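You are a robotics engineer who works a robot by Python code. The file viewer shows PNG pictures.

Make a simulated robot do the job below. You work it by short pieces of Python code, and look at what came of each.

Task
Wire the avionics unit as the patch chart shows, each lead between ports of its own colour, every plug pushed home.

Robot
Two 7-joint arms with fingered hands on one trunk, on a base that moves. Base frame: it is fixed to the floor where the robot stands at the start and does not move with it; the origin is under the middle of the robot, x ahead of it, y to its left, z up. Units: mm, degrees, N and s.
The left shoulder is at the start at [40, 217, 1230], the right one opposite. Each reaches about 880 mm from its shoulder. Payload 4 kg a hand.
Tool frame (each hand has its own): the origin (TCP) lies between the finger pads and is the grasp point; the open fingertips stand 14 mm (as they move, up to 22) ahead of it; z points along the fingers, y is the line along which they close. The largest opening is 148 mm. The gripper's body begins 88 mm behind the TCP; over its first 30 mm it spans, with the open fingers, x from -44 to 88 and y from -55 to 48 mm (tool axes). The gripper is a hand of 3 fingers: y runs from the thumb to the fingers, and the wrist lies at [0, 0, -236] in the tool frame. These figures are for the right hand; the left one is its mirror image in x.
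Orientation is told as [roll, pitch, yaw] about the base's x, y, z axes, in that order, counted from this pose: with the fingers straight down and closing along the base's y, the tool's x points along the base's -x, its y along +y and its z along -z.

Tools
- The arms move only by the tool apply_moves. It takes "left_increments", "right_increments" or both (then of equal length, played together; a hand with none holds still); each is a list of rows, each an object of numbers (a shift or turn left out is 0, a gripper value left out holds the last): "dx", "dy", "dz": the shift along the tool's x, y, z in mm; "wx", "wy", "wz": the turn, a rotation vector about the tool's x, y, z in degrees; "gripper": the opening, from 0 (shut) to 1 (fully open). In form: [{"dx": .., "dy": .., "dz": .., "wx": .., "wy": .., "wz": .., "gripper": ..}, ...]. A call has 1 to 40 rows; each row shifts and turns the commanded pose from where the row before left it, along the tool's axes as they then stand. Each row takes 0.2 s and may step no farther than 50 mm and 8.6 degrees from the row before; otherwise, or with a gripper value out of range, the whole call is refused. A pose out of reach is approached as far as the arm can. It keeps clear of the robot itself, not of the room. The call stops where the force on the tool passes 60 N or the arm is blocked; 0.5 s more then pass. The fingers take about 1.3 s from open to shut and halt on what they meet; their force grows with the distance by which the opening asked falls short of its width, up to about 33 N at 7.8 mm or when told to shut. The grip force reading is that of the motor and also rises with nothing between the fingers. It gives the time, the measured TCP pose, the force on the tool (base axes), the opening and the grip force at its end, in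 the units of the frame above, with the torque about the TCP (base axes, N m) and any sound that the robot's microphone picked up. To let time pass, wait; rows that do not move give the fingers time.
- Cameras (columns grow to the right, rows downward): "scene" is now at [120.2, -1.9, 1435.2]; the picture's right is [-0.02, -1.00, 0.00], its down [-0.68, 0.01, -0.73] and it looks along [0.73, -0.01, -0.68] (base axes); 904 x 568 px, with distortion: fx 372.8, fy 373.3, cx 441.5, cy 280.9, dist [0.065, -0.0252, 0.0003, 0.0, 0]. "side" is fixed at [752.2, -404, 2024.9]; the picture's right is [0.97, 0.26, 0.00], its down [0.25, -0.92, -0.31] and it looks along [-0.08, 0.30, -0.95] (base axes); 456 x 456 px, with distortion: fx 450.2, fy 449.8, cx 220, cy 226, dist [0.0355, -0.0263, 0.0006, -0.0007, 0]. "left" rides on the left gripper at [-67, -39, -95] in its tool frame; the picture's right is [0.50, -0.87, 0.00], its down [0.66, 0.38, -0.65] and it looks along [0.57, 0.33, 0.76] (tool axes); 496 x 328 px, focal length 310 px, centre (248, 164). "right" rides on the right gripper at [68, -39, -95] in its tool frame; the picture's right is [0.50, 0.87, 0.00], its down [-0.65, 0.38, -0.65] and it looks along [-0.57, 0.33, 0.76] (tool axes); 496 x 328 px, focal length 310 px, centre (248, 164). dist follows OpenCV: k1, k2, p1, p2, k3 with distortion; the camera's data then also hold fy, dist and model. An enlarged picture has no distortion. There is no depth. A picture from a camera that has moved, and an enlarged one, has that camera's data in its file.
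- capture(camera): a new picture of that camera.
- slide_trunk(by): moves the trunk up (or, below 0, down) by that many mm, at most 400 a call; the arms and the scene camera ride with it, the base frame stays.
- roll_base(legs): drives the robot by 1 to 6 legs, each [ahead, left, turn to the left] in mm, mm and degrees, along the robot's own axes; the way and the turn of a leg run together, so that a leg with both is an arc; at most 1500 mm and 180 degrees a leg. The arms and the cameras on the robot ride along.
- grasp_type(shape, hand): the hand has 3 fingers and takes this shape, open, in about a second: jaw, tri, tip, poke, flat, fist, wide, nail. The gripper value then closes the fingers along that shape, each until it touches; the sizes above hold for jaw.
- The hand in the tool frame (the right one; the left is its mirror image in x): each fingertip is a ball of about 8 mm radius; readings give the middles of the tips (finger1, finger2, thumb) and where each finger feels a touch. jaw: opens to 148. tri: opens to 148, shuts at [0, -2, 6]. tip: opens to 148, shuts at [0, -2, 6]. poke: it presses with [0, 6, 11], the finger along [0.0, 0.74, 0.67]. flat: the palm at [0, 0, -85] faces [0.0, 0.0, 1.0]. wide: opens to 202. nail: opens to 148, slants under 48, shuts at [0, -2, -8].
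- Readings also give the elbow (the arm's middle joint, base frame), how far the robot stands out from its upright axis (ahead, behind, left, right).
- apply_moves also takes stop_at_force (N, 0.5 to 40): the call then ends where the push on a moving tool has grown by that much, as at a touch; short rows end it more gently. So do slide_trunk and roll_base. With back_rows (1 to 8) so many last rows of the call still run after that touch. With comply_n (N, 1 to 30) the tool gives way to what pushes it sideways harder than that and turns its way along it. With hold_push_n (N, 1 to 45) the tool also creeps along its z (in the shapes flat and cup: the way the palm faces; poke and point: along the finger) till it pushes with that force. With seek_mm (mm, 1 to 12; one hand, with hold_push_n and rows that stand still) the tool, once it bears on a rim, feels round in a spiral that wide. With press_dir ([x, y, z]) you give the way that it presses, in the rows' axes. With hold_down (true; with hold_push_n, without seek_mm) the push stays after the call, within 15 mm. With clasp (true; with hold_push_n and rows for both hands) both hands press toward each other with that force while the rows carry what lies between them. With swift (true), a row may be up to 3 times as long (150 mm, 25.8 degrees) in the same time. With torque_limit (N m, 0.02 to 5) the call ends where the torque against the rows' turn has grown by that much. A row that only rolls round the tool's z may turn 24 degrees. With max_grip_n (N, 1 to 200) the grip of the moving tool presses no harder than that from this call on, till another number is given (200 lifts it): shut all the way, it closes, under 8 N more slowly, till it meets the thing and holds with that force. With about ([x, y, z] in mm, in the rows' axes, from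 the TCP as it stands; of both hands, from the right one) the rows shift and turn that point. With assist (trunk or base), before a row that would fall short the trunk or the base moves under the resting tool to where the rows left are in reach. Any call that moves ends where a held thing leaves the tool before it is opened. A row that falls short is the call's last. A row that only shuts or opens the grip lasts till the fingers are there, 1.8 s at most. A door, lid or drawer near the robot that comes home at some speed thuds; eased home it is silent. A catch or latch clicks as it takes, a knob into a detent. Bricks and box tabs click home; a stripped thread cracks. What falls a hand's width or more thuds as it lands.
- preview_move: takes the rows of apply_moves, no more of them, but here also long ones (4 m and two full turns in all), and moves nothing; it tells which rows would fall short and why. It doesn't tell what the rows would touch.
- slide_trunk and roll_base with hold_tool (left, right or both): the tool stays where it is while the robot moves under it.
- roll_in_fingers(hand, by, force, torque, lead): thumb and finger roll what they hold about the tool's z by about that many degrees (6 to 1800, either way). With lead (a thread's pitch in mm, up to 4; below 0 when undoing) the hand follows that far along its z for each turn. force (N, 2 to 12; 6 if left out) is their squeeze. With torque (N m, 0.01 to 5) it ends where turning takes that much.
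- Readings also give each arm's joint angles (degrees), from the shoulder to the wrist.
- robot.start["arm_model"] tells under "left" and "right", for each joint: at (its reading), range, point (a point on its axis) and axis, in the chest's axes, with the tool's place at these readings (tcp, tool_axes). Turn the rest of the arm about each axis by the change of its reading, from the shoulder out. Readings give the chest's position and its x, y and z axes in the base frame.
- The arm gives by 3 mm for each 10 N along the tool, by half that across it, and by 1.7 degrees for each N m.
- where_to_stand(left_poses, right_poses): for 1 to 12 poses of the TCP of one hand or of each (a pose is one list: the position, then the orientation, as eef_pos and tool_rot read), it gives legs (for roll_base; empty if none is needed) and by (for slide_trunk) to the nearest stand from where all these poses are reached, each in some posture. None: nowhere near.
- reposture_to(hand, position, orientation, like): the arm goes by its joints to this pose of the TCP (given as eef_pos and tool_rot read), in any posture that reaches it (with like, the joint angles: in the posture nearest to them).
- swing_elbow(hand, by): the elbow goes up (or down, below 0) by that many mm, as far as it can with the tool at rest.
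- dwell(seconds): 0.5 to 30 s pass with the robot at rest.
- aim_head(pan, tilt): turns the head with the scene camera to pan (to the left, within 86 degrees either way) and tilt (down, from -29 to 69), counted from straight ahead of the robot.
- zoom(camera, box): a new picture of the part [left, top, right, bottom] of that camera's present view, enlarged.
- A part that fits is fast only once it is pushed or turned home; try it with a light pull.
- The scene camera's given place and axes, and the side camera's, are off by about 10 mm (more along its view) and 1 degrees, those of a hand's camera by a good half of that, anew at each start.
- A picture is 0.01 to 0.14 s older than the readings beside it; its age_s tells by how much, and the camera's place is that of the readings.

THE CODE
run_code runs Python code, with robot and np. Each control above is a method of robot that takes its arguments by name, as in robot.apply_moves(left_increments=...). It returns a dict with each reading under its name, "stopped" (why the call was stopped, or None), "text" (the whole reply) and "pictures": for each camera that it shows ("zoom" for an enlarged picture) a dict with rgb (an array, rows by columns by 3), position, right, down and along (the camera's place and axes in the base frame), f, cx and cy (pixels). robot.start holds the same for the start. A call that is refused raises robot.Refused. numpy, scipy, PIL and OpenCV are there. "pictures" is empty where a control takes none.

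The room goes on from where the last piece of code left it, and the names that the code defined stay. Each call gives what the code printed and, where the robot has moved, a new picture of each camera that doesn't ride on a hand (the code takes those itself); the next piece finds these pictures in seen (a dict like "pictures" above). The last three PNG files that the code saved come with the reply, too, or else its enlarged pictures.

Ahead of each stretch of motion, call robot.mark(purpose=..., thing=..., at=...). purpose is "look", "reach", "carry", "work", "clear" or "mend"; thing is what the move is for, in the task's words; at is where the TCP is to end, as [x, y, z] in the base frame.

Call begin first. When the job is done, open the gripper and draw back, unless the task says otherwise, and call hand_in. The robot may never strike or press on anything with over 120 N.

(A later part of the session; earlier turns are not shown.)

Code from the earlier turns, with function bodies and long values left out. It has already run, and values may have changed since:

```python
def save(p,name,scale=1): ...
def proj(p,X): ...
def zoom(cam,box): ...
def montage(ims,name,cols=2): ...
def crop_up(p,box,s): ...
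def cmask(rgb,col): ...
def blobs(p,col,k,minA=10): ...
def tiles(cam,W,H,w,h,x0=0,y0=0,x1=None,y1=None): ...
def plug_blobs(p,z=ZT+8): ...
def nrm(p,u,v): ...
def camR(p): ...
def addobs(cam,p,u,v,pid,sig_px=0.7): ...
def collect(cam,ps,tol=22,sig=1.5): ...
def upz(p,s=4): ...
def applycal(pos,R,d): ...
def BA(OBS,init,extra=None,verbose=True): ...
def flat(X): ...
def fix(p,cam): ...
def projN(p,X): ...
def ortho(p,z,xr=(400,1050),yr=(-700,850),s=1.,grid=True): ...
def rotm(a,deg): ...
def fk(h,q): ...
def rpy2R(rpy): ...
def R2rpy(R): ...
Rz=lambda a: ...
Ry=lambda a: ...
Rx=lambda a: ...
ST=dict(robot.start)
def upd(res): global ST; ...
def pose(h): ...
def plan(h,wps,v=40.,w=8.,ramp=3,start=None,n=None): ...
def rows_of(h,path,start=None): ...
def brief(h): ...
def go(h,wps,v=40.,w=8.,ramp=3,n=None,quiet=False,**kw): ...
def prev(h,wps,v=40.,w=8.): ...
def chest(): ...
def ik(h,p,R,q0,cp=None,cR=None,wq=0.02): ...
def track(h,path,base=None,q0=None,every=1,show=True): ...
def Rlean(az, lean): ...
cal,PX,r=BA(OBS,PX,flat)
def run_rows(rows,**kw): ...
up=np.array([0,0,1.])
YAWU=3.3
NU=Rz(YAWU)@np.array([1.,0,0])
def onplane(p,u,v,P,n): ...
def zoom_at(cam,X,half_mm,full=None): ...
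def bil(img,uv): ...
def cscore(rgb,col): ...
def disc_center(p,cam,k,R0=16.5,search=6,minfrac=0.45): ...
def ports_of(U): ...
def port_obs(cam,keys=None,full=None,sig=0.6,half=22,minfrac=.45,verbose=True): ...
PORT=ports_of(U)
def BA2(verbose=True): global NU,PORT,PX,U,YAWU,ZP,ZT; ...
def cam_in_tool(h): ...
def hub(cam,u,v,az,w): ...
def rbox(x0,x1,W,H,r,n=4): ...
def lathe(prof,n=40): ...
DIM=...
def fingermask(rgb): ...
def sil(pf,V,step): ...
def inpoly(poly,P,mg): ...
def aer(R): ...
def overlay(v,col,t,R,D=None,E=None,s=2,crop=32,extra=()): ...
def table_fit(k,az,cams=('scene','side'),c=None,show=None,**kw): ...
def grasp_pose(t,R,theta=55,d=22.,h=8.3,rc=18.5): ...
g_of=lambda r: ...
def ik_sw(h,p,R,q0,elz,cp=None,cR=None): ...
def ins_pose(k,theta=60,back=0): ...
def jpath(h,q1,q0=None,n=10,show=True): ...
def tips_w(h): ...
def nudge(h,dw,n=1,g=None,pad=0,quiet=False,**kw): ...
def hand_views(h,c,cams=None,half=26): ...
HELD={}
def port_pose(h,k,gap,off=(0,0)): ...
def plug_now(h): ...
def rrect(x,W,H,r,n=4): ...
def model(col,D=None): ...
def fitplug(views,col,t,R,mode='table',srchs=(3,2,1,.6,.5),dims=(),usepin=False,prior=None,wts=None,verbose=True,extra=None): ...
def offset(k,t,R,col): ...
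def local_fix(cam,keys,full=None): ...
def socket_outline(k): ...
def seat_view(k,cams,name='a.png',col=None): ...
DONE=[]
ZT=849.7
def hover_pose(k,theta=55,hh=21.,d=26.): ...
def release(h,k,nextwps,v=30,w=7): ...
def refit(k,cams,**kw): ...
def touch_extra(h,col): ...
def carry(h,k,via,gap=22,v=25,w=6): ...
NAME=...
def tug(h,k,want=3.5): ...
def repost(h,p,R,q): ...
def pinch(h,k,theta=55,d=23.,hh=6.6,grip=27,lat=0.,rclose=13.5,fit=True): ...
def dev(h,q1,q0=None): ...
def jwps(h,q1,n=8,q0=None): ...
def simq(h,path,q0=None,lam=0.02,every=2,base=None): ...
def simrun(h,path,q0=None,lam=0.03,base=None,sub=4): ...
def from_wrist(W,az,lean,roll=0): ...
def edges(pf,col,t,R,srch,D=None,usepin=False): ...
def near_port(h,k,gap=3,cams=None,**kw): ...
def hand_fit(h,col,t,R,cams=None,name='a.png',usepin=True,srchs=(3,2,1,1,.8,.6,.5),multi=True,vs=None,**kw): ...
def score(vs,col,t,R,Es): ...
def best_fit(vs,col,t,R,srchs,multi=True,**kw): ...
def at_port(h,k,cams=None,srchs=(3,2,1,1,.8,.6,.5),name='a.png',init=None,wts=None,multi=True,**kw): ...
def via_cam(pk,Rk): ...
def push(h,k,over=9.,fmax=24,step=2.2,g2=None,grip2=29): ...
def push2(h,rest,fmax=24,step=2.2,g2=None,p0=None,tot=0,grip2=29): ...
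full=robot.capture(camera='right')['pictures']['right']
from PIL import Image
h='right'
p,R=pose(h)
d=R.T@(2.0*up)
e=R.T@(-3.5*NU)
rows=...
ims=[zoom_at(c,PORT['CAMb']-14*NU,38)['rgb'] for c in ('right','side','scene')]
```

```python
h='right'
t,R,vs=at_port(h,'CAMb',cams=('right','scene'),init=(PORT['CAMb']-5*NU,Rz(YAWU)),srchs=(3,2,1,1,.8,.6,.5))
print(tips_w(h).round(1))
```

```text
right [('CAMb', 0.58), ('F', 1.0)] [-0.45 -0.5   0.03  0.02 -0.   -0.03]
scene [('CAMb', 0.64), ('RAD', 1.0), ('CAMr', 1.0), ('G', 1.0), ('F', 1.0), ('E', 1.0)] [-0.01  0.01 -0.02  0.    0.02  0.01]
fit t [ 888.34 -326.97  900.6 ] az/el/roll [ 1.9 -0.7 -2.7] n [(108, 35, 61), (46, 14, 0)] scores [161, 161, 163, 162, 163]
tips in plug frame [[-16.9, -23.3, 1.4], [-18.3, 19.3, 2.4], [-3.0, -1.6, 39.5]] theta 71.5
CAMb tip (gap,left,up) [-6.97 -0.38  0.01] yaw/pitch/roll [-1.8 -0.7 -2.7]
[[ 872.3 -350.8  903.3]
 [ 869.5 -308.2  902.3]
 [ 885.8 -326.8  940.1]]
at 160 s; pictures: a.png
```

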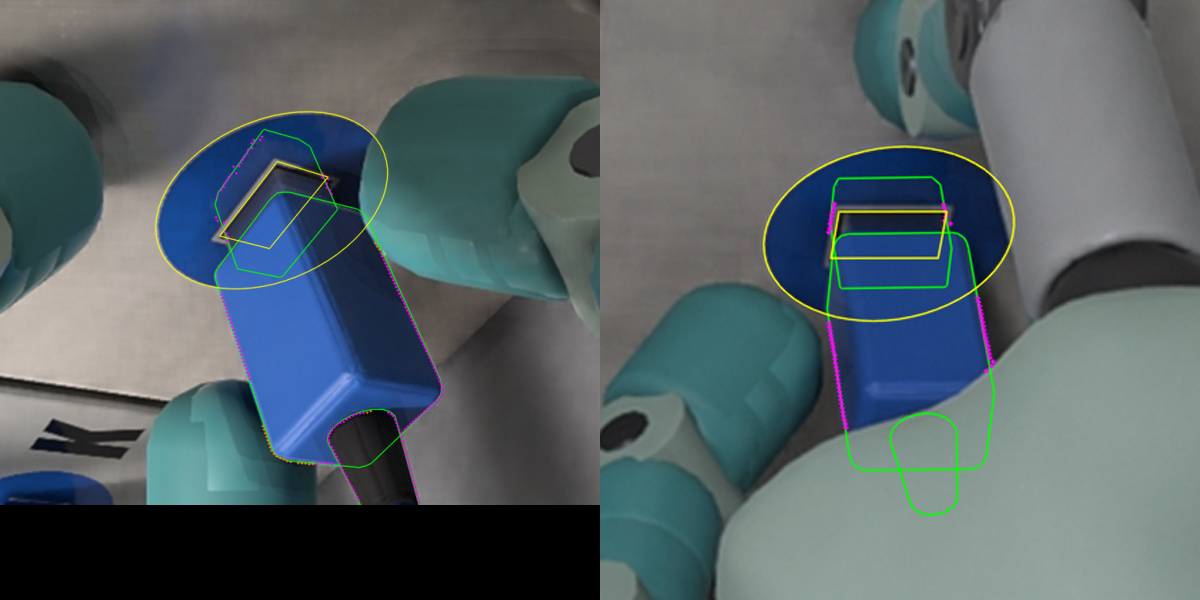

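```python
h='right'
Rt=Rlean(3.0,62); Pc=t-21.5*R[:,0]+[0,0,-2.5]; gp=Pc-Rt@np.array([0,9.25,6])
print(gp,pose(h)[0])
robot.mark(purpose='mend',thing='blue lead plug in CAMERA port: pinch it again',at=gp.round().tolist())
go(h,[(gp,Rt,g_of(22))],v=6,w=3,ramp=2)
print('tips',((tips_w(h)-t)@R).round(1).tolist())
err=gp-pose(h)[0]; e=pose(h)[1].T@err; print('err',err.round(1))
rows=([dict(dx=e[0],dy=e[1],dz=e[2])] if np.linalg.norm(err)>1.2 else [])+[dict(gripper=g_of(13.5)),dict(dx=0.)]
res=run_rows({h:rows},max_grip_n=27); brief(h)
print('tips',((tips_w(h)-t)@R).round(1).tolist())
ims=[zoom_at(c,PORT['CAMb']-14*NU,38)['rgb'] for c in ('right','side','scene')]
Image.fromarray(np.hstack([np.array(Image.fromarray(i).resize((600,int(600*i.shape[0]/i.shape[1]))).crop((0,0,600,600))) for i in ims])).save('a.png')
```

```text
[ 865.899 -327.726  909.343] [ 869.5 -329.2  916.1]
right t 162.1 pos [ 868.3 -327.9  910.1] rpy [-61.6  -0.1  93.2] F [-0.6 -0.4 -0.2] M [-0.01 -0.03 -0.01] open 29.1 gf 0.1
   q [ 67.  34. -99. 108.  26. -88. -57.] elbow [ 596. -601. 1104.] tips [[19.4, 11.7, 6.3], [-20.3, 11.2, 5.7], [0.0, -21.8, 6.4]] {}
tips [[-19.6, -19.4, -5.0], [-20.8, 20.2, -2.3], [-4.4, -1.1, 25.6]]
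err [-2.4  0.2 -0.8]
right t 164.0 pos [ 865.5 -326.7  908.6] rpy [-61.6  -0.1  93.2] F [ 0.2 -1.2  0.4] M [-0.02 -0.02  0.01] open 14.2 gf 14.4
   q [ 66.  34. -99. 109.  26. -88. -56.] elbow [ 590. -602. 1104.] tips [[12.9, 6.5, 4.3], [-11.8, 5.9, 4.0], [0.2, -8.5, 2.9]] {'right_touch': [[8.2, 5.8, 4.9], [-8.3, 4.8, 4.4], [0.2, -3.4, 5.0]]}
tips [[-21.8, -11.8, -0.6], [-22.4, 12.8, 1.3], [-16.4, 0.3, 13.9]]
at 164 s; pictures: scene, side, a.png
```

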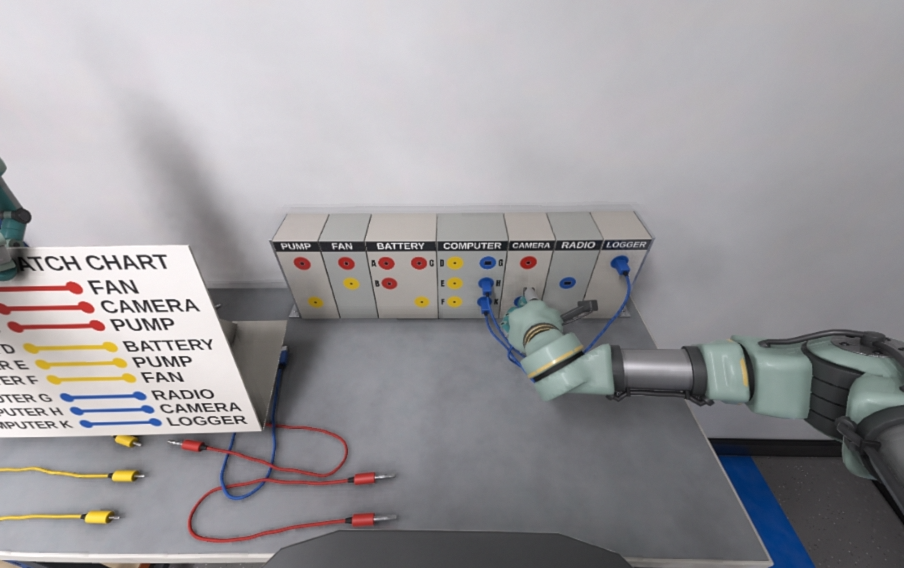

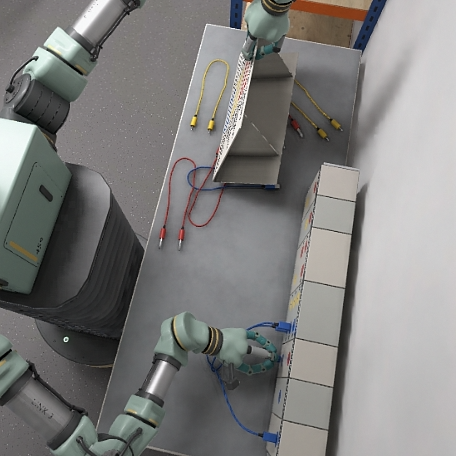

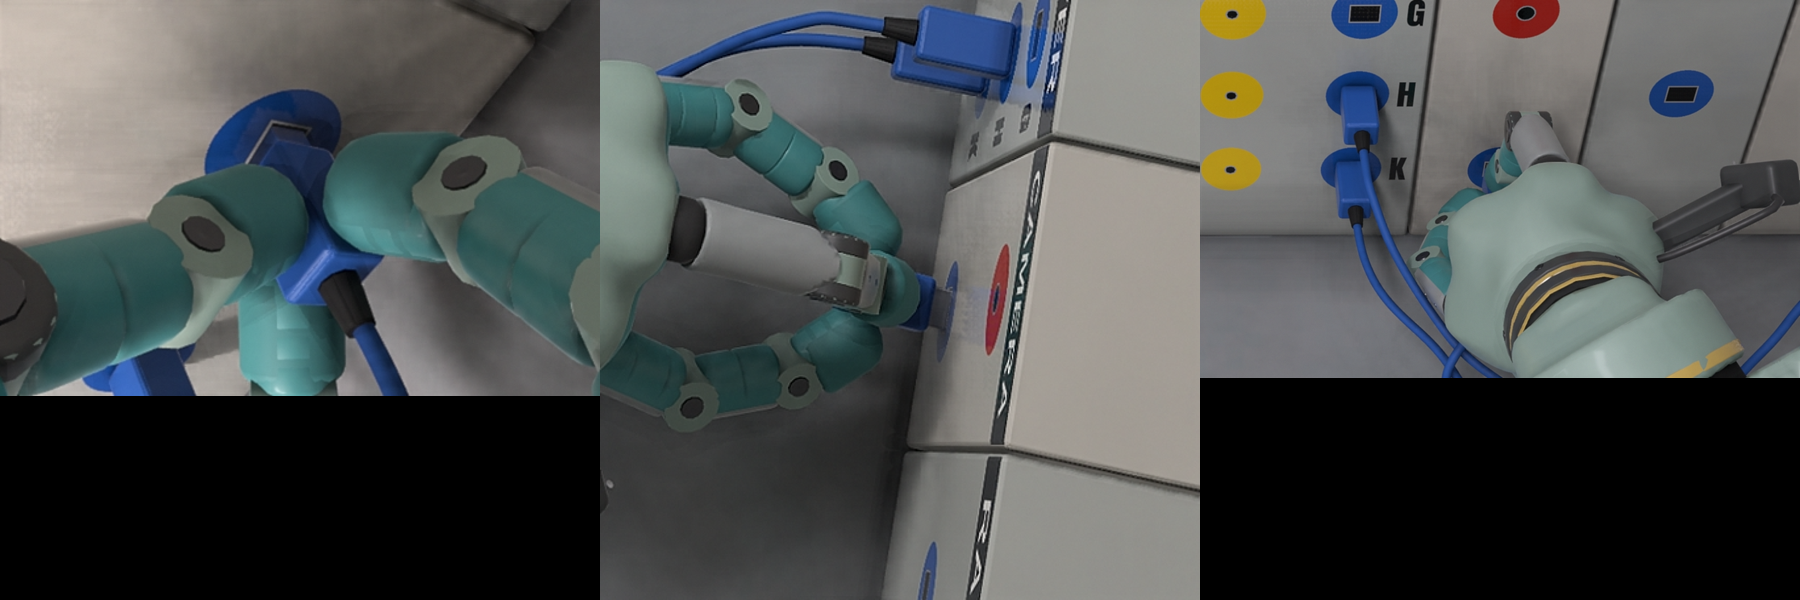

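```python
h='right'; k='CAMb'
p,Rt=pose(h); HELD[h]=('b',Rt.T@(t-p),Rt.T@R)
robot.mark(purpose='work',thing='push the plug home in '+NAME[k],at=(p+5.6*NU).round().tolist())
ok=push2(h,5.6+9,fmax=24,g2=7.3/148,tot=5.6); print(ok)
if ok:
    f=tug(h,k); seat_view(k,('right','side','scene'))
```

```text
pushed: adv [ 9.7 -1.1 -1. ] of 5.6 F [-12.5  -1.    2.8] tips [[13.0, 4.5, 4.1], [-13.1, 3.2, 3.6], [0.7, -2.0, -1.3]] gf 28.7
False
at 166 s; pictures: scene, side
```

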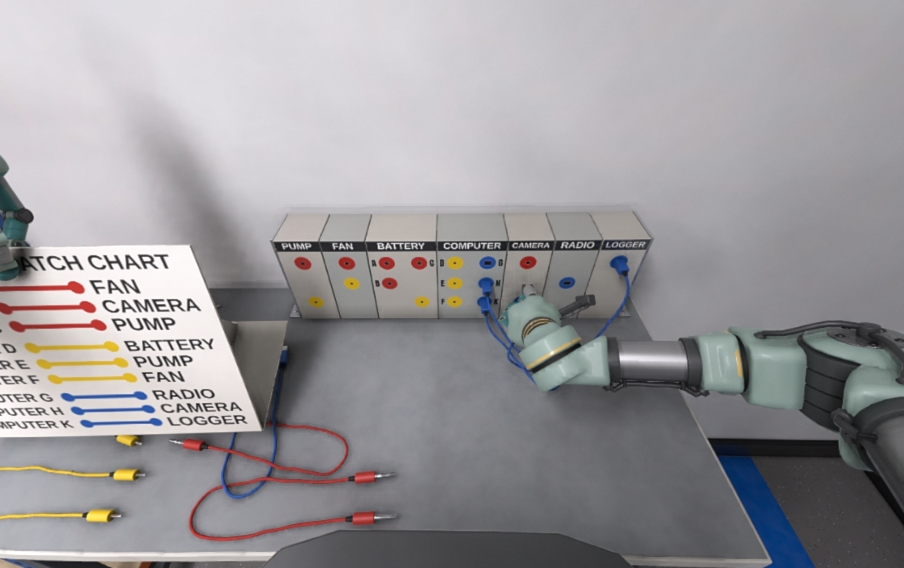

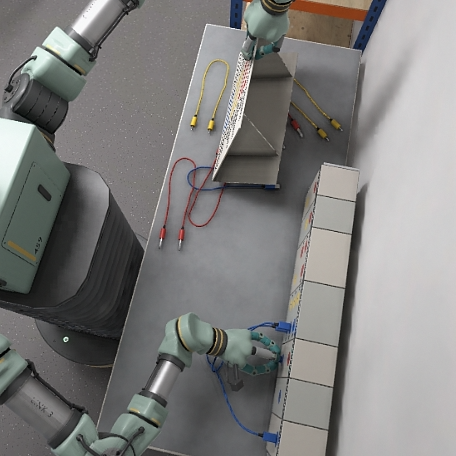

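```python
brief(h); print('tips',((tips_w(h)-PORT[k])@Rz(YAWU)).round(1).tolist())
ims=seat_view(k,('right','side','scene'))
```

```text
right t 166.0 pos [ 875.3 -327.2  907.6] rpy [-61.3  -0.2  93.2] F [-11.6  -2.2   3.3] M [-0.09  0.09 -0.04] open 14.1 gf 28.7
   q [  68.   34. -100.  106.   26.  -86.  -57.] elbow [ 602. -599. 1110.] tips [[13.0, 4.5, 4.1], [-13.1, 3.2, 3.6], [0.7, -2.0, -1.3]] {'right_touch': [[8.2, 3.8, 4.7], [-8.8, 3.2, 4.1], [0.1, 1.1, 1.5]]}
tips [[-17.3, -12.4, 1.2], [-16.9, 13.7, 2.7], [-18.8, -0.1, 9.5]]
at 166 s; pictures: a.png
```

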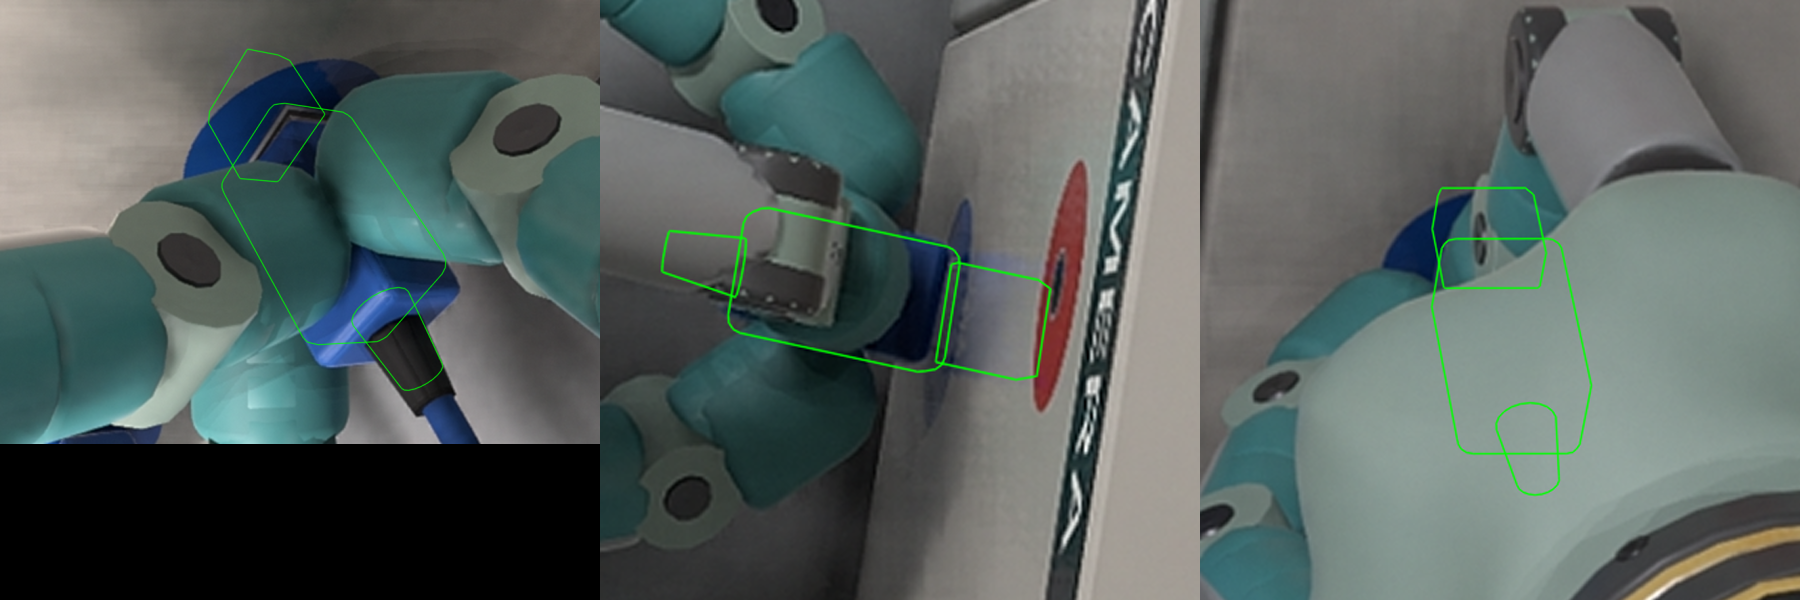

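```python
t,R,vs=at_port(h,'CAMb',cams=('right','side'),init=(PORT['CAMb']-3*NU,Rz(YAWU)),srchs=(3,2,1,1,.8,.6,.5))
res=upd(robot.apply_moves(right_increments=[dict(dx=0.)]*2)) if False else None
```

```text
right [('CAMb', 0.35), ('F', 0.81)] [-0.63 -0.51  0.23  0.06 -0.03  0.03]
side [('RAD', 0.83), ('CAMr', 0.92), ('G', 0.49), ('F', 0.54), ('E', 0.75)] [-0.02  0.01  0.03  0.01 -0.    0.01]
fit t [ 892.76 -326.08  899.9 ] az/el/roll [-0.3  4.1  3. ] n [(49, 16, 62), (22, 21, 0)] scores [114, 112, 114, 111, 114]
tips in plug frame [[-15.1, -13.9, 3.6], [-16.4, 12.2, 3.8], [-16.8, -1.3, 11.4]] theta 57.0
CAMb tip (gap,left,up) [-11.39  -0.25   0.36] yaw/pitch/roll [-3.9  4.1  3. ]
at 166 s; pictures: a.png
```

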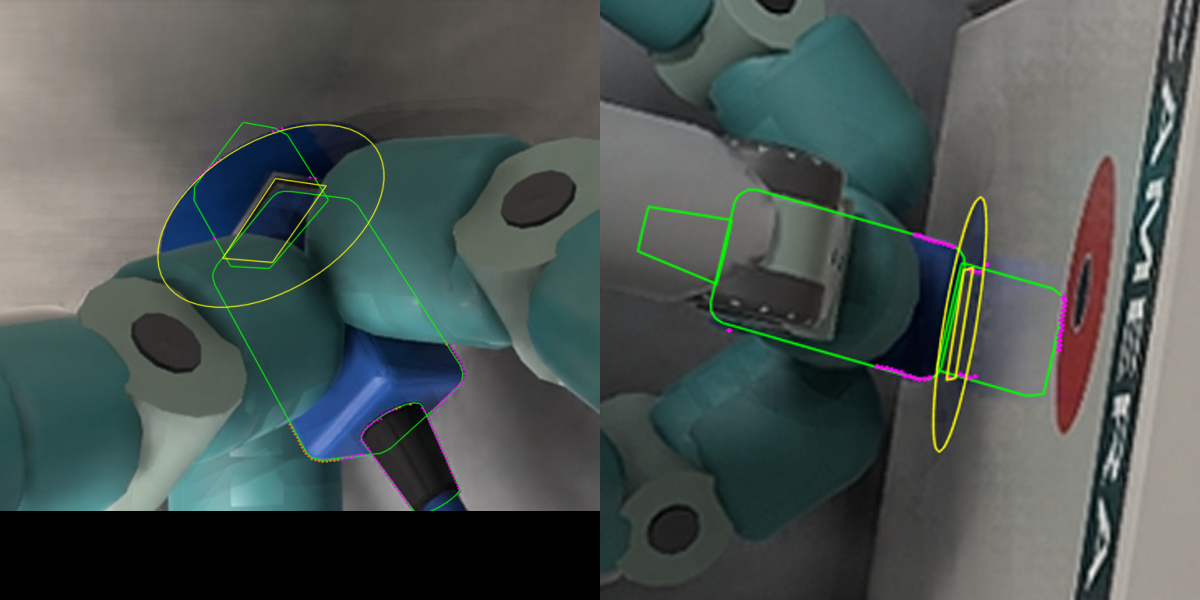

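```python
p0,Rt=pose(h); Rp=Rz(YAWU)
robot.mark(purpose='work',thing='push the plug home in '+NAME[k],at=(p0+2*NU+[0,0,2]).round().tolist())
def rowv(h,v,**kw):
    d=pose(h)[1].T@(Rz(YAWU)@np.array(v,float)); return dict(dx=float(d[0]),dy=float(d[1]),dz=float(d[2]),**kw)
res=run_rows({h:[rowv(h,[0.5,-.7,2.0]),rowv(h,[2.5,0,0]),rowv(h,[2.5,0,0]),dict(dx=0.),dict(dx=0.)]},stop_at_force=14)
brief(h); print('adv',(Rp.T@(pose(h)[0]-p0)).round(1),'snap' in res['text'], ST.get(h+'_mean force'))
print('tips',((tips_w(h)-PORT[k])@Rz(YAWU)).round(1).tolist())
ims=seat_view(k,('right','side','scene'))
```

```text
STOP: None ['heard: snap']
right t 167.2 pos [ 877.5 -327.3  911.3] rpy [-61.1  -0.3  93.3] F [-16.9  -3.    4.1] M [-0.05  0.13  0.02] open 13.4 gf 28.6
   q [  69.   33. -100.  105.   26.  -85.  -58.] elbow [ 600. -598. 1111.] tips [[13.0, 4.5, 4.1], [-12.2, 3.6, 3.9], [0.0, 0.2, -2.6]] {'right_touch': [[7.8, 3.9, 5.1], [-8.0, 3.2, 4.6], [-0.4, 2.9, 2.0]]}
adv [ 2.2 -0.2  3.7] True [-16.1, -3.01, 2.68]
tips [[-15.1, -12.6, 4.9], [-14.7, 12.6, 5.9], [-18.8, 0.4, 11.9]]
at 167 s; pictures: scene, side, a.png
```

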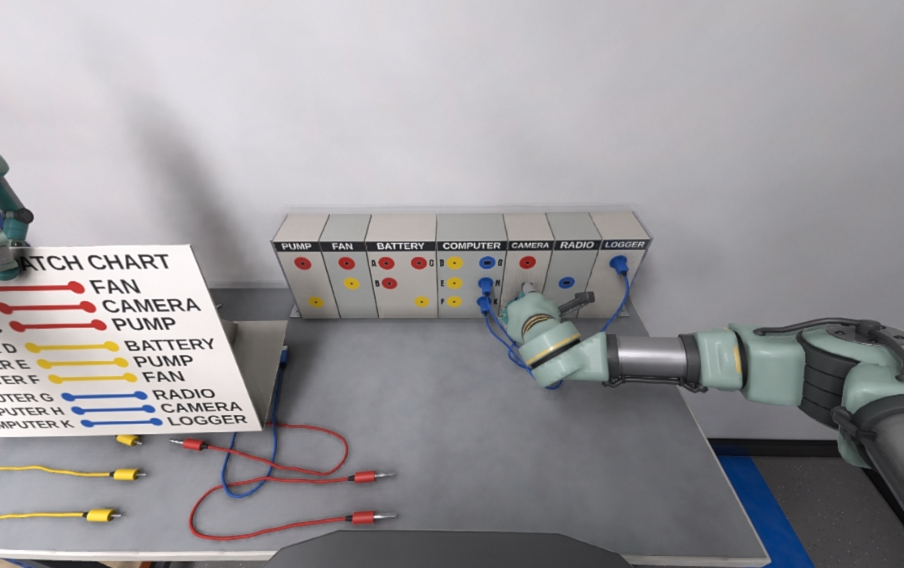

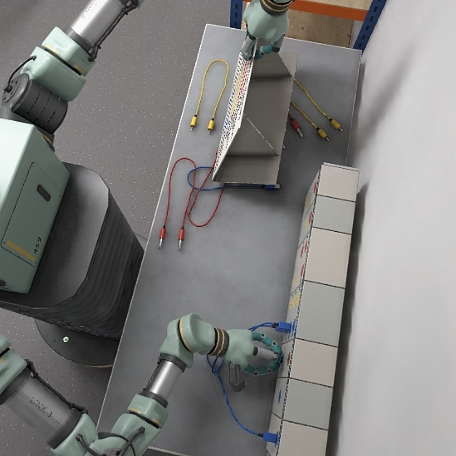

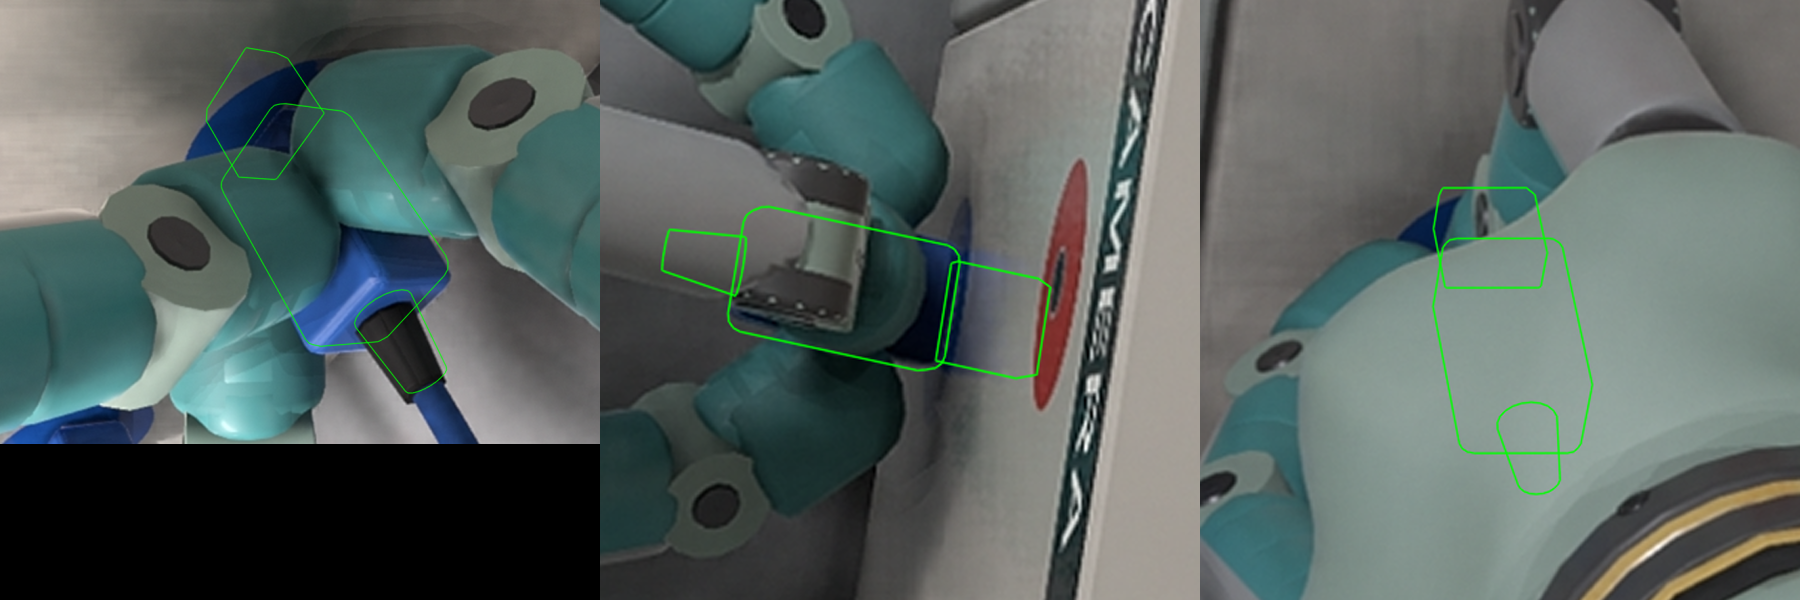

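```python
f=tug(h,k); ims=seat_view(k,('right','side','scene')); brief(h)
am=robot.start['arm_model']; print([j['range'] for j in am['right']['joints']] if 'joints' in am['right'] else am['right'])
```

```text
pull: moved [-0.4  0.7 -1.1] F [ 1.5 -0.7  0.1]
right t 168.7 pos [ 877.1 -326.6  910.2] rpy [-61.6  -0.2  93.1] F [ 2.2 -0.3  0.2] M [-0.02  0.04  0.01] open 12.6 gf 23.3
   q [  68.   34. -100.  107.   26.  -86.  -57.] elbow [ 598. -598. 1109.] tips [[13.4, 3.6, 4.1], [-12.8, 2.0, 2.9], [0.6, -0.7, -1.3]] {'right_touch': [[8.5, 2.8, 4.4], [-8.0, 1.6, 4.3], [0.0, 2.6, 1.7]]}
{'at': [133.43, 36.61, -96.41, 88.2, -110.53, 142.14, 90.4], 'range': [[-66.0, 170.0], [-23.0, 147.0], [-147.0, 147.0], [2.0, 144.0], [-164.0, 164.0], [-164.0, 164.0], [-172.0, 172.0]], 'point': [[34.9, -146.3, 1.0], [34.9, -216.5, 1.0], [98.5, -281.8, 61.7], [262.1, -410.3, 213.3], [325.6, -359.7, 260.4], [424.6, -212.7, 325.7], [425.0, -212.7, 270.7]], 'axis': [[0.0, -1.0, 0.0001], [0.6905, -0.0001, -0.7233], [0.5806, -0.5963, 0.5543], [-0.638, 0.0897, 0.7648], [0.5238, 0.7786, 0.3456], [-0.002, 0.8658, -0.5004], [0.0075, -0.0002, -1.0]], 'slides': [False, False, False, False, False, False, False], 'tcp': [426.3, -212.7, 90.0], 'tool_axes': [[-1.0, 0.0003, -0.0075], [0.0003, 1.0, -0.0002], [0.0075, -0.0002, -1.0]]}
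at 169 s; pictures: scene, side, a.png
```

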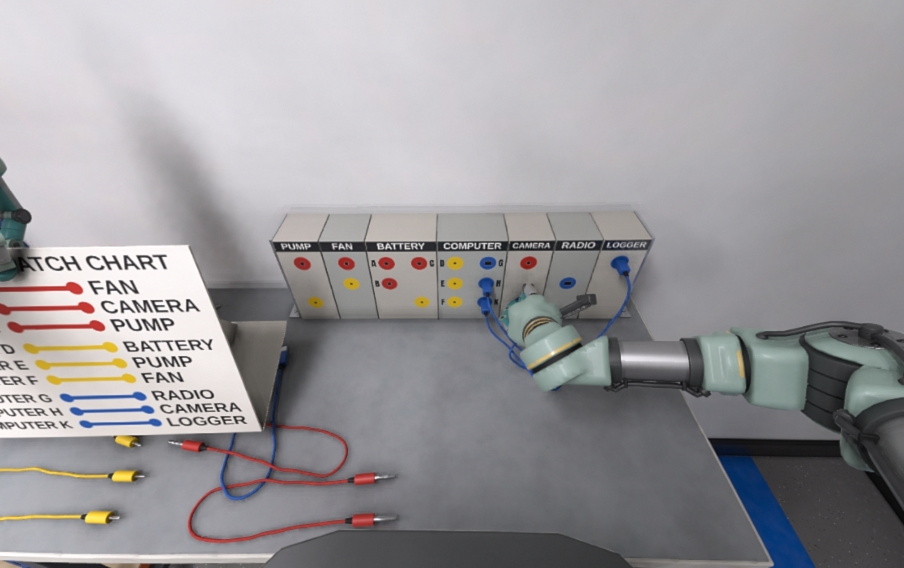

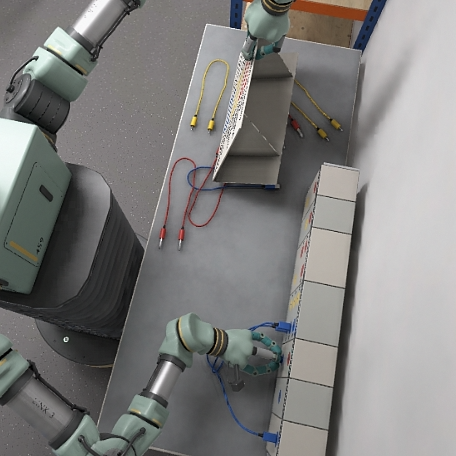

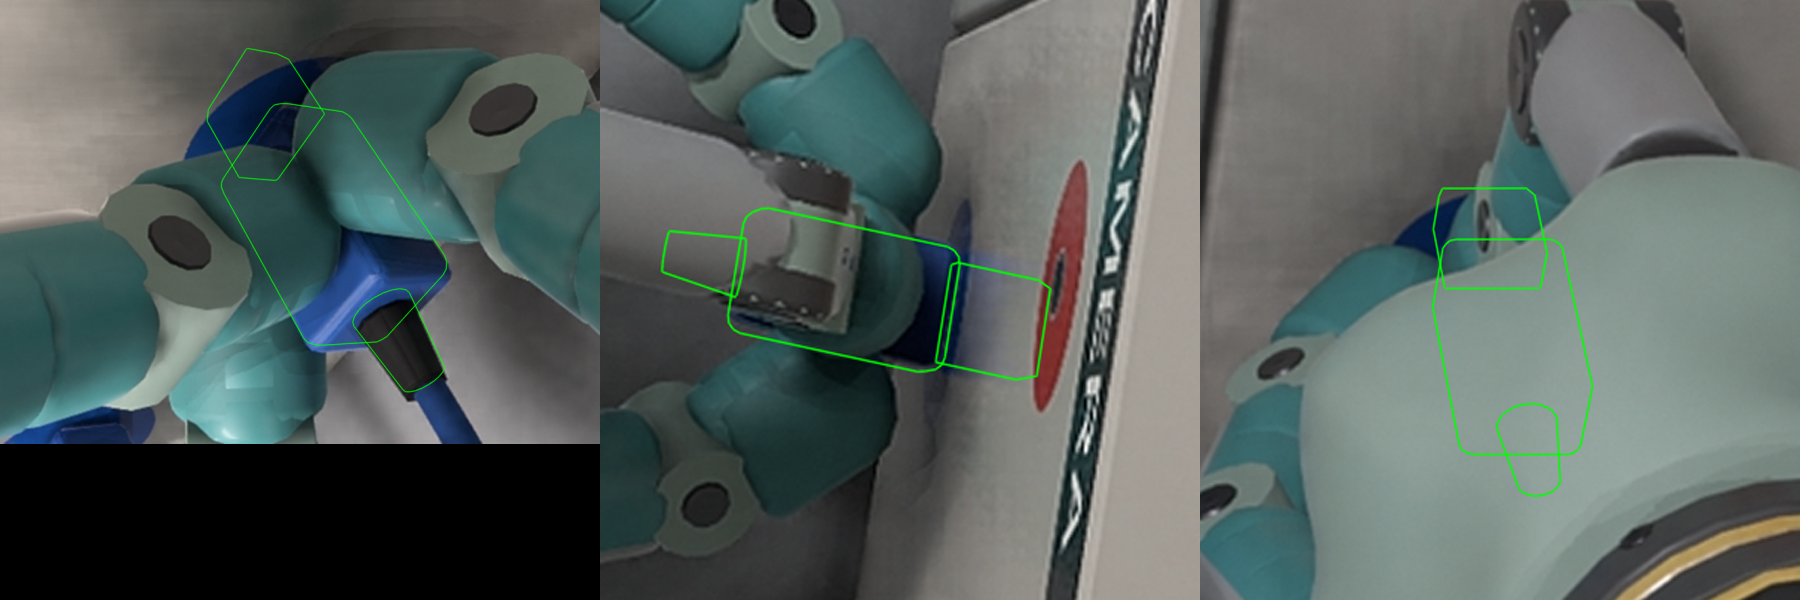

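```python
DONE.append('CAMb')
print({k:v for k,v in ST.items() if not k.startswith(('left_','right_')) and k not in('pictures','text')})
AZ=dict(B1a=10,B1b=10,Y1a=-88,Y1b=-88,Y2a=-108,Y2b=-108,Y3a=-35,Y3b=-35,R1a=-45,R1b=-45,R2a=82,R2b=82,R3a=-81,R3b=-81)
cp0,cR0=chest(); print(cp0,cR0.round(3))
def chest_at(x,y,hd=3.6,dz=0):
    b0=np.array([240.4,-226.2,0]); Rr=Rz(hd-3.6); return np.array([x,y,dz])+Rr@(cp0-b0),Rr@cR0
def wrist_of(p,R): return p-236*R[:,2]
for k in ['B1a','B1b','Y1a','Y1b','Y2a','Y2b','Y3a','Y3b','R1a','R1b','R3a','R3b']:
    az=AZ[k]; t=np.r_[PX[k][:2],ZT+7]+14*Rz(az)[:,0]; gp,gR=grasp_pose(t,Rz(az),55,23,6.6,24); W=wrist_of(gp,gR)
    s=k+' W '+str(W.round())+' : '
    for by in (-226,-100,0,100,200,300,400,500):
        cp,cR=chest_at(240-0.058*(by+226),by); S=cp+cR@np.array([34.9,-216.5,1.]); s+='%d:%d '%(by,np.linalg.norm(W-S))
    print(s)
```

```text
{'stopped': None, 't': 168.7, 'trunk travel left (down, up)': [-403.0, 103.0], 'robot x, y, heading': [240.5, -226.2, 3.6], 'stands out': [647.0, 276.0, 594.0, 460.0], 'chest position': [246.1, -220.7, 1232.3], 'chest axes': [[0.9982, 0.0597, -0.0049], [-0.0597, 0.9982, -0.0014], [0.0048, 0.0017, 1.0]], 'head pan, tilt': [-0.1, 42.1], 'arm_model': {'left': {'at': [121.77, 38.24, -88.0, 104.84, -107.07, 130.41, -66.48], 'range': [[-66.0, 170.0], [-23.0, 147.0], [-147.0, 147.0], [2.0, 144.0], [-164.0, 164.0], [-164.0, 164.0], [-172.0, 172.0]], 'point': [[34.9, 146.5, 1.0], [34.9, 216.7, 1.0], [107.8, 284.5, 46.6], [293.3, 419.1, 163.7], [344.9, 349.5, 199.8], [405.1, 176.3, 245.0], [405.4, 176.2, 190.0]], 'axis': [[0.0, -1.0, 0.0001], [-0.5301, 0.0001, 0.848], [-0.666, -0.6189, -0.4163], [0.5481, -0.0275, -0.836], [-0.3186, 0.9173, -0.239], [0.3415, 0.7947, 0.5018], [-0.0071, 0.001, 1.0]], 'slides': [False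, False, False, False, False, False, False], 'tcp': [406.7, 176.0, 9.3], 'tool_axes': [[-1.0, -0.0006, -0.0071], [-0.0006, 1.0, -0.001], [0.0071, -0.001, -1.0]]}, 'right': {'at': [133.43, 36.61, -96.41, 88.2, -110.53, 142.14, 90.4], 'range': [[-66.0, 170.0], [-23.0, 147.0], [-147.0, 147.0], [2.0, 144.0], [-164.0, 164.0], [-164.0, 164.0], [-172.0, 172.0]], 'point': [[34.9, -146.3, 1.0], [34.9, -216.5, 1.0], [98.5, -281.8, 61.7], [262.1, -410.3, 213.3], [325.6, -359.7, 260.4], [424.6, -212.7, 325.7], [425.0, -212.7, 270.7]], 'axis': [[0.0, -1.0, 0.0001], [0.6905, -0.0001, -0.7233], [0.5806, -0.5963, 0.5543], [-0.638, 0.0897, 0.7648], [0.5238, 0.7786, 0.3456], [-0.002, 0.8658, -0.5004], [0.0075, -0.0002, -1.0]], 'slides': [False, False, False, False, False, False, False], 'tcp': [426.3, -212.7, 90.0], 'tool_axes': [[-1.0, 0.0003, -0.0075], [0.0003, 1.0, -0.0002], [0.0075, -0.0002, -1.0]]}}, "left joints allow a turn about the tool's z of": [130.0, -230.0], "right joints allow a turn about the tool's z of": [230.0, -150.0], 'heard': 'snap', 'stopped in row 1 (right hand)': 'the held thing left the tool; the commanded pose is now the measured one'}
[ 246.1 -220.7 1232.3] [[ 0.998 -0.06   0.005]
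 [ 0.06   0.998  0.002]
 [-0.005 -0.001  1.   ]]
B1a W [ 550.  136. 1005.] : -226:665 -100:565 0:493 100:433 200:389 300:369 400:375 500:406 
B1b W [ 563.   90. 1005.] : -226:632 -100:536 0:470 100:418 200:385 300:377 400:395 500:436 
Y1a W [ 491.  461. 1005.] : -226:945 -100:828 0:738 100:651 200:567 300:491 400:424 500:372 
Y1b W [ 543.  463. 1005.] : -226:959 -100:845 0:756 100:671 200:591 300:518 400:455 500:408 
Y2a W [ 662.  489. 1005.] : -226:1019 -100:910 0:827 100:747 200:673 300:607 400:551 500:509 
Y2b W [ 714.  476. 1005.] : -226:1028 -100:922 0:842 100:766 200:696 300:635 400:585 500:548 
Y3a W [ 705.  438. 1005.] : -226:991 -100:886 0:806 100:732 200:664 300:606 400:559 500:528 
Y3b W [ 736.  479. 1005.] : -226:1040 -100:935 0:856 100:781 200:713 300:653 400:603 500:567 
R1a W [ 603.  423. 1005.] : -226:940 -100:829 0:745 100:665 200:591 300:527 400:474 500:439 
R1b W [ 645.  472. 1005.] : -226:999 -100:889 0:805 100:725 200:651 300:585 400:530 500:489 
R3a W [ 484.  106. 1005.] : -226:617 -100:513 0:439 100:377 200:334 300:318 400:333 500:375 
R3b W [ 534.  116. 1005.] : -226:642 -100:542 0:471 100:412 200:371 300:355 400:366 500:403
at 169 s; pictures: none, as the robot has not moved
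```

```python
def pickpose(k,th=55):
    az=AZ[k]; t=np.r_[PX[k][:2],ZT+7]+14*Rz(az)[:,0]; return grasp_pose(t,Rz(az),th,23,6.6,24)
q0=np.array(ST['right_joint angles'],float)
for by in (200,280,340):
    base=chest_at(240-0.061*(by+226),by); print('base y',by)
    st=(pose('right')[0]+np.array([-0.061*(by+226),by+226,0]),pose('right')[1])
    for k,port in (('Y1b','F'),('Y2a','E'),('Y3a','BATy'),('R1a','C'),('Y3a','D'),('R1a','PUMPr')):
        gp,gR=pickpose(k); 
        path=plan('right',[((st[0]+gp)/2+[-60,0,80],Rlean(AZ[k]/2,50),None),(gp+[0,0,20],gR,None),(gp,gR,None)],v=40,w=8,start=st)
        Q,E,El=simrun('right',path,q0,base=base)
        ip,iR=ins_pose(port,57,-0)
        path2=plan('right',[(gp+[0,0,60],gR,None),((ip+gp)/2+[-60,0,60],Rlean(AZ[k]/2,50),None),(ip-50*NU,iR,None),(ip,iR,None)],v=40,w=8,start=(gp,gR))
        Q2,E2,El2=simrun('right',path2,Q[-1],base=base)
        print(k,'pick',Q[-1].round(),'e',E.max().round(1),'el',El[-1].round(),'|',port,Q2[-1].round(),'e',E2.max().round(1),'el',El2[-1].round())
full=robot.capture(camera='left')['pictures']['left']; save(full,'a.png',2)
save(robot.start['pictures']['scene'],'b.png')
```

```text
base y 200
Y1b pick [  75.  -23. -124.   60.  164. -156.   73.] e 77.0 el [ 568.  175. 1134.] | F [  71.   67. -100.   94.   17.  -31.  -86.] e 76.2 el [ 447. -322. 1172.]
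Y2a pick [  77.  -23. -147.   27.  164. -164.   67.] e 314.2 el [ 573.  168. 1135.] | E [  63.   70.  -81.   99.   37.  -38. -107.] e 321.2 el [ 428. -331. 1168.]
Y3a pick [ 64. -23. -99.   2.  47. -82. -56.] e 222.0 el [ 547.  178. 1088.] | BATy [ 55.  62. -78. 101.  25. -47. -93.] e 1027.6 el [ 452. -306. 1125.]
R1a pick [  62.  -19.  -98.   58.   85. -150.    7.] e 10.7 el [ 552.  157. 1073.] | C [  55.   64.  -61.  109.   47.  -60. -108.] e 1.4 el [ 443. -316. 1140.]
Y3a pick [ 64. -23. -99.   2.  47. -82. -56.] e 222.0 el [ 547.  178. 1088.] | D [ -66.  -23. -147.    2. -164.  164. -172.] e 1308.9 el [ -53.  130. 1122.]
R1a pick [  62.  -19.  -98.   58.   85. -150.    7.] e 10.7 el [ 552.  157. 1073.] | PUMPr [ 65.  38. -74. 116.  47. -97. -77.] e 1.9 el [ 558. -194. 1111.]
base y 280
Y1b pick [  84.  -22. -130.   80.  152. -133.   61.] e 38.5 el [ 580.  247. 1178.] | F [  80.   69. -114.   82.    5.  -13.  -80.] e 0.0 el [ 436. -249. 1193.]
Y2a pick [  77.  -23. -129.   44.  164. -150.   62.] e 114.7 el [ 567.  254. 1141.] | E [  67.   73.  -86.   87.   50.  -22. -129.] e 98.1 el [ 408. -261. 1182.]
Y3a pick [  66.  -14.  -95.   45.   53. -109.  -36.] e 0.0 el [ 570.  208. 1088.] | BATy [ 66.  68. -94.  92.  21. -29. -93.] e 0.0 el [ 434. -245. 1164.]
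R1a pick [  66.   -5. -102.   78.   99. -159.   22.] e 7.0 el [ 585.  155. 1080.] | C [  53.   71.  -59.  100.   54.  -46. -124.] e 0.8 el [ 407. -257. 1158.]
Y3a pick [  66.  -14.  -95.   45.   53. -109.  -36.] e 0.0 el [ 570.  208. 1088.] | D [  67.   75.  -78.   90.   63.  -31. -138.] e 0.0 el [ 398. -266. 1192.]
R1a pick [  66.   -5. -102.   78.   99. -159.   22.] e 7.0 el [ 585.  155. 1080.] | PUMPr [ 60.  49. -67. 116.  45. -85. -88.] e 1.3 el [ 509. -172. 1113.]
base y 340
Y1b pick [  84.  -12. -130.   92.  147. -132.   65.] e 31.4 el [ 600.  253. 1180.] | F [  77.   69. -111.   69.   -3.    1.  -81.] e 0.0 el [ 430. -189. 1187.]
Y2a pick [  83.  -16. -131.   62.  161. -137.   57.] e 77.8 el [ 590.  274. 1169.] | E [  91.   71. -122.   75.   92.   -4. -170.] e 29.5 el [ 420. -197. 1222.]
Y3a pick [  65.   -3.  -93.   60.   55. -115.  -32.] e 0.0 el [ 585.  197. 1080.] | BATy [  69.   70.  -98.   83.   23.  -15. -102.] e 0.0 el [ 422. -191. 1175.]
R1a pick [  67.    4. -103.   89.  100. -160.   25.] e 0.3 el [ 593.  156. 1085.] | C [  55.   74.  -62.   91.   64.  -36. -140.] e 0.3 el [ 391. -205. 1172.]
Y3a pick [  65.   -3.  -93.   60.   55. -115.  -32.] e 0.0 el [ 585.  197. 1080.] | D [  71.   76.  -83.   78.   88.  -24. -167.] e 0.0 el [ 393. -208. 1199.]
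R1a pick [  67.    4. -103.   89.  100. -160.   25.] e 0.3 el [ 593.  156. 1085.] | PUMPr [ 56.  56. -62. 114.  46. -75. -97.] e 1.0 el [ 470. -145. 1118.]
at 169 s; pictures: a.png, b.png
```

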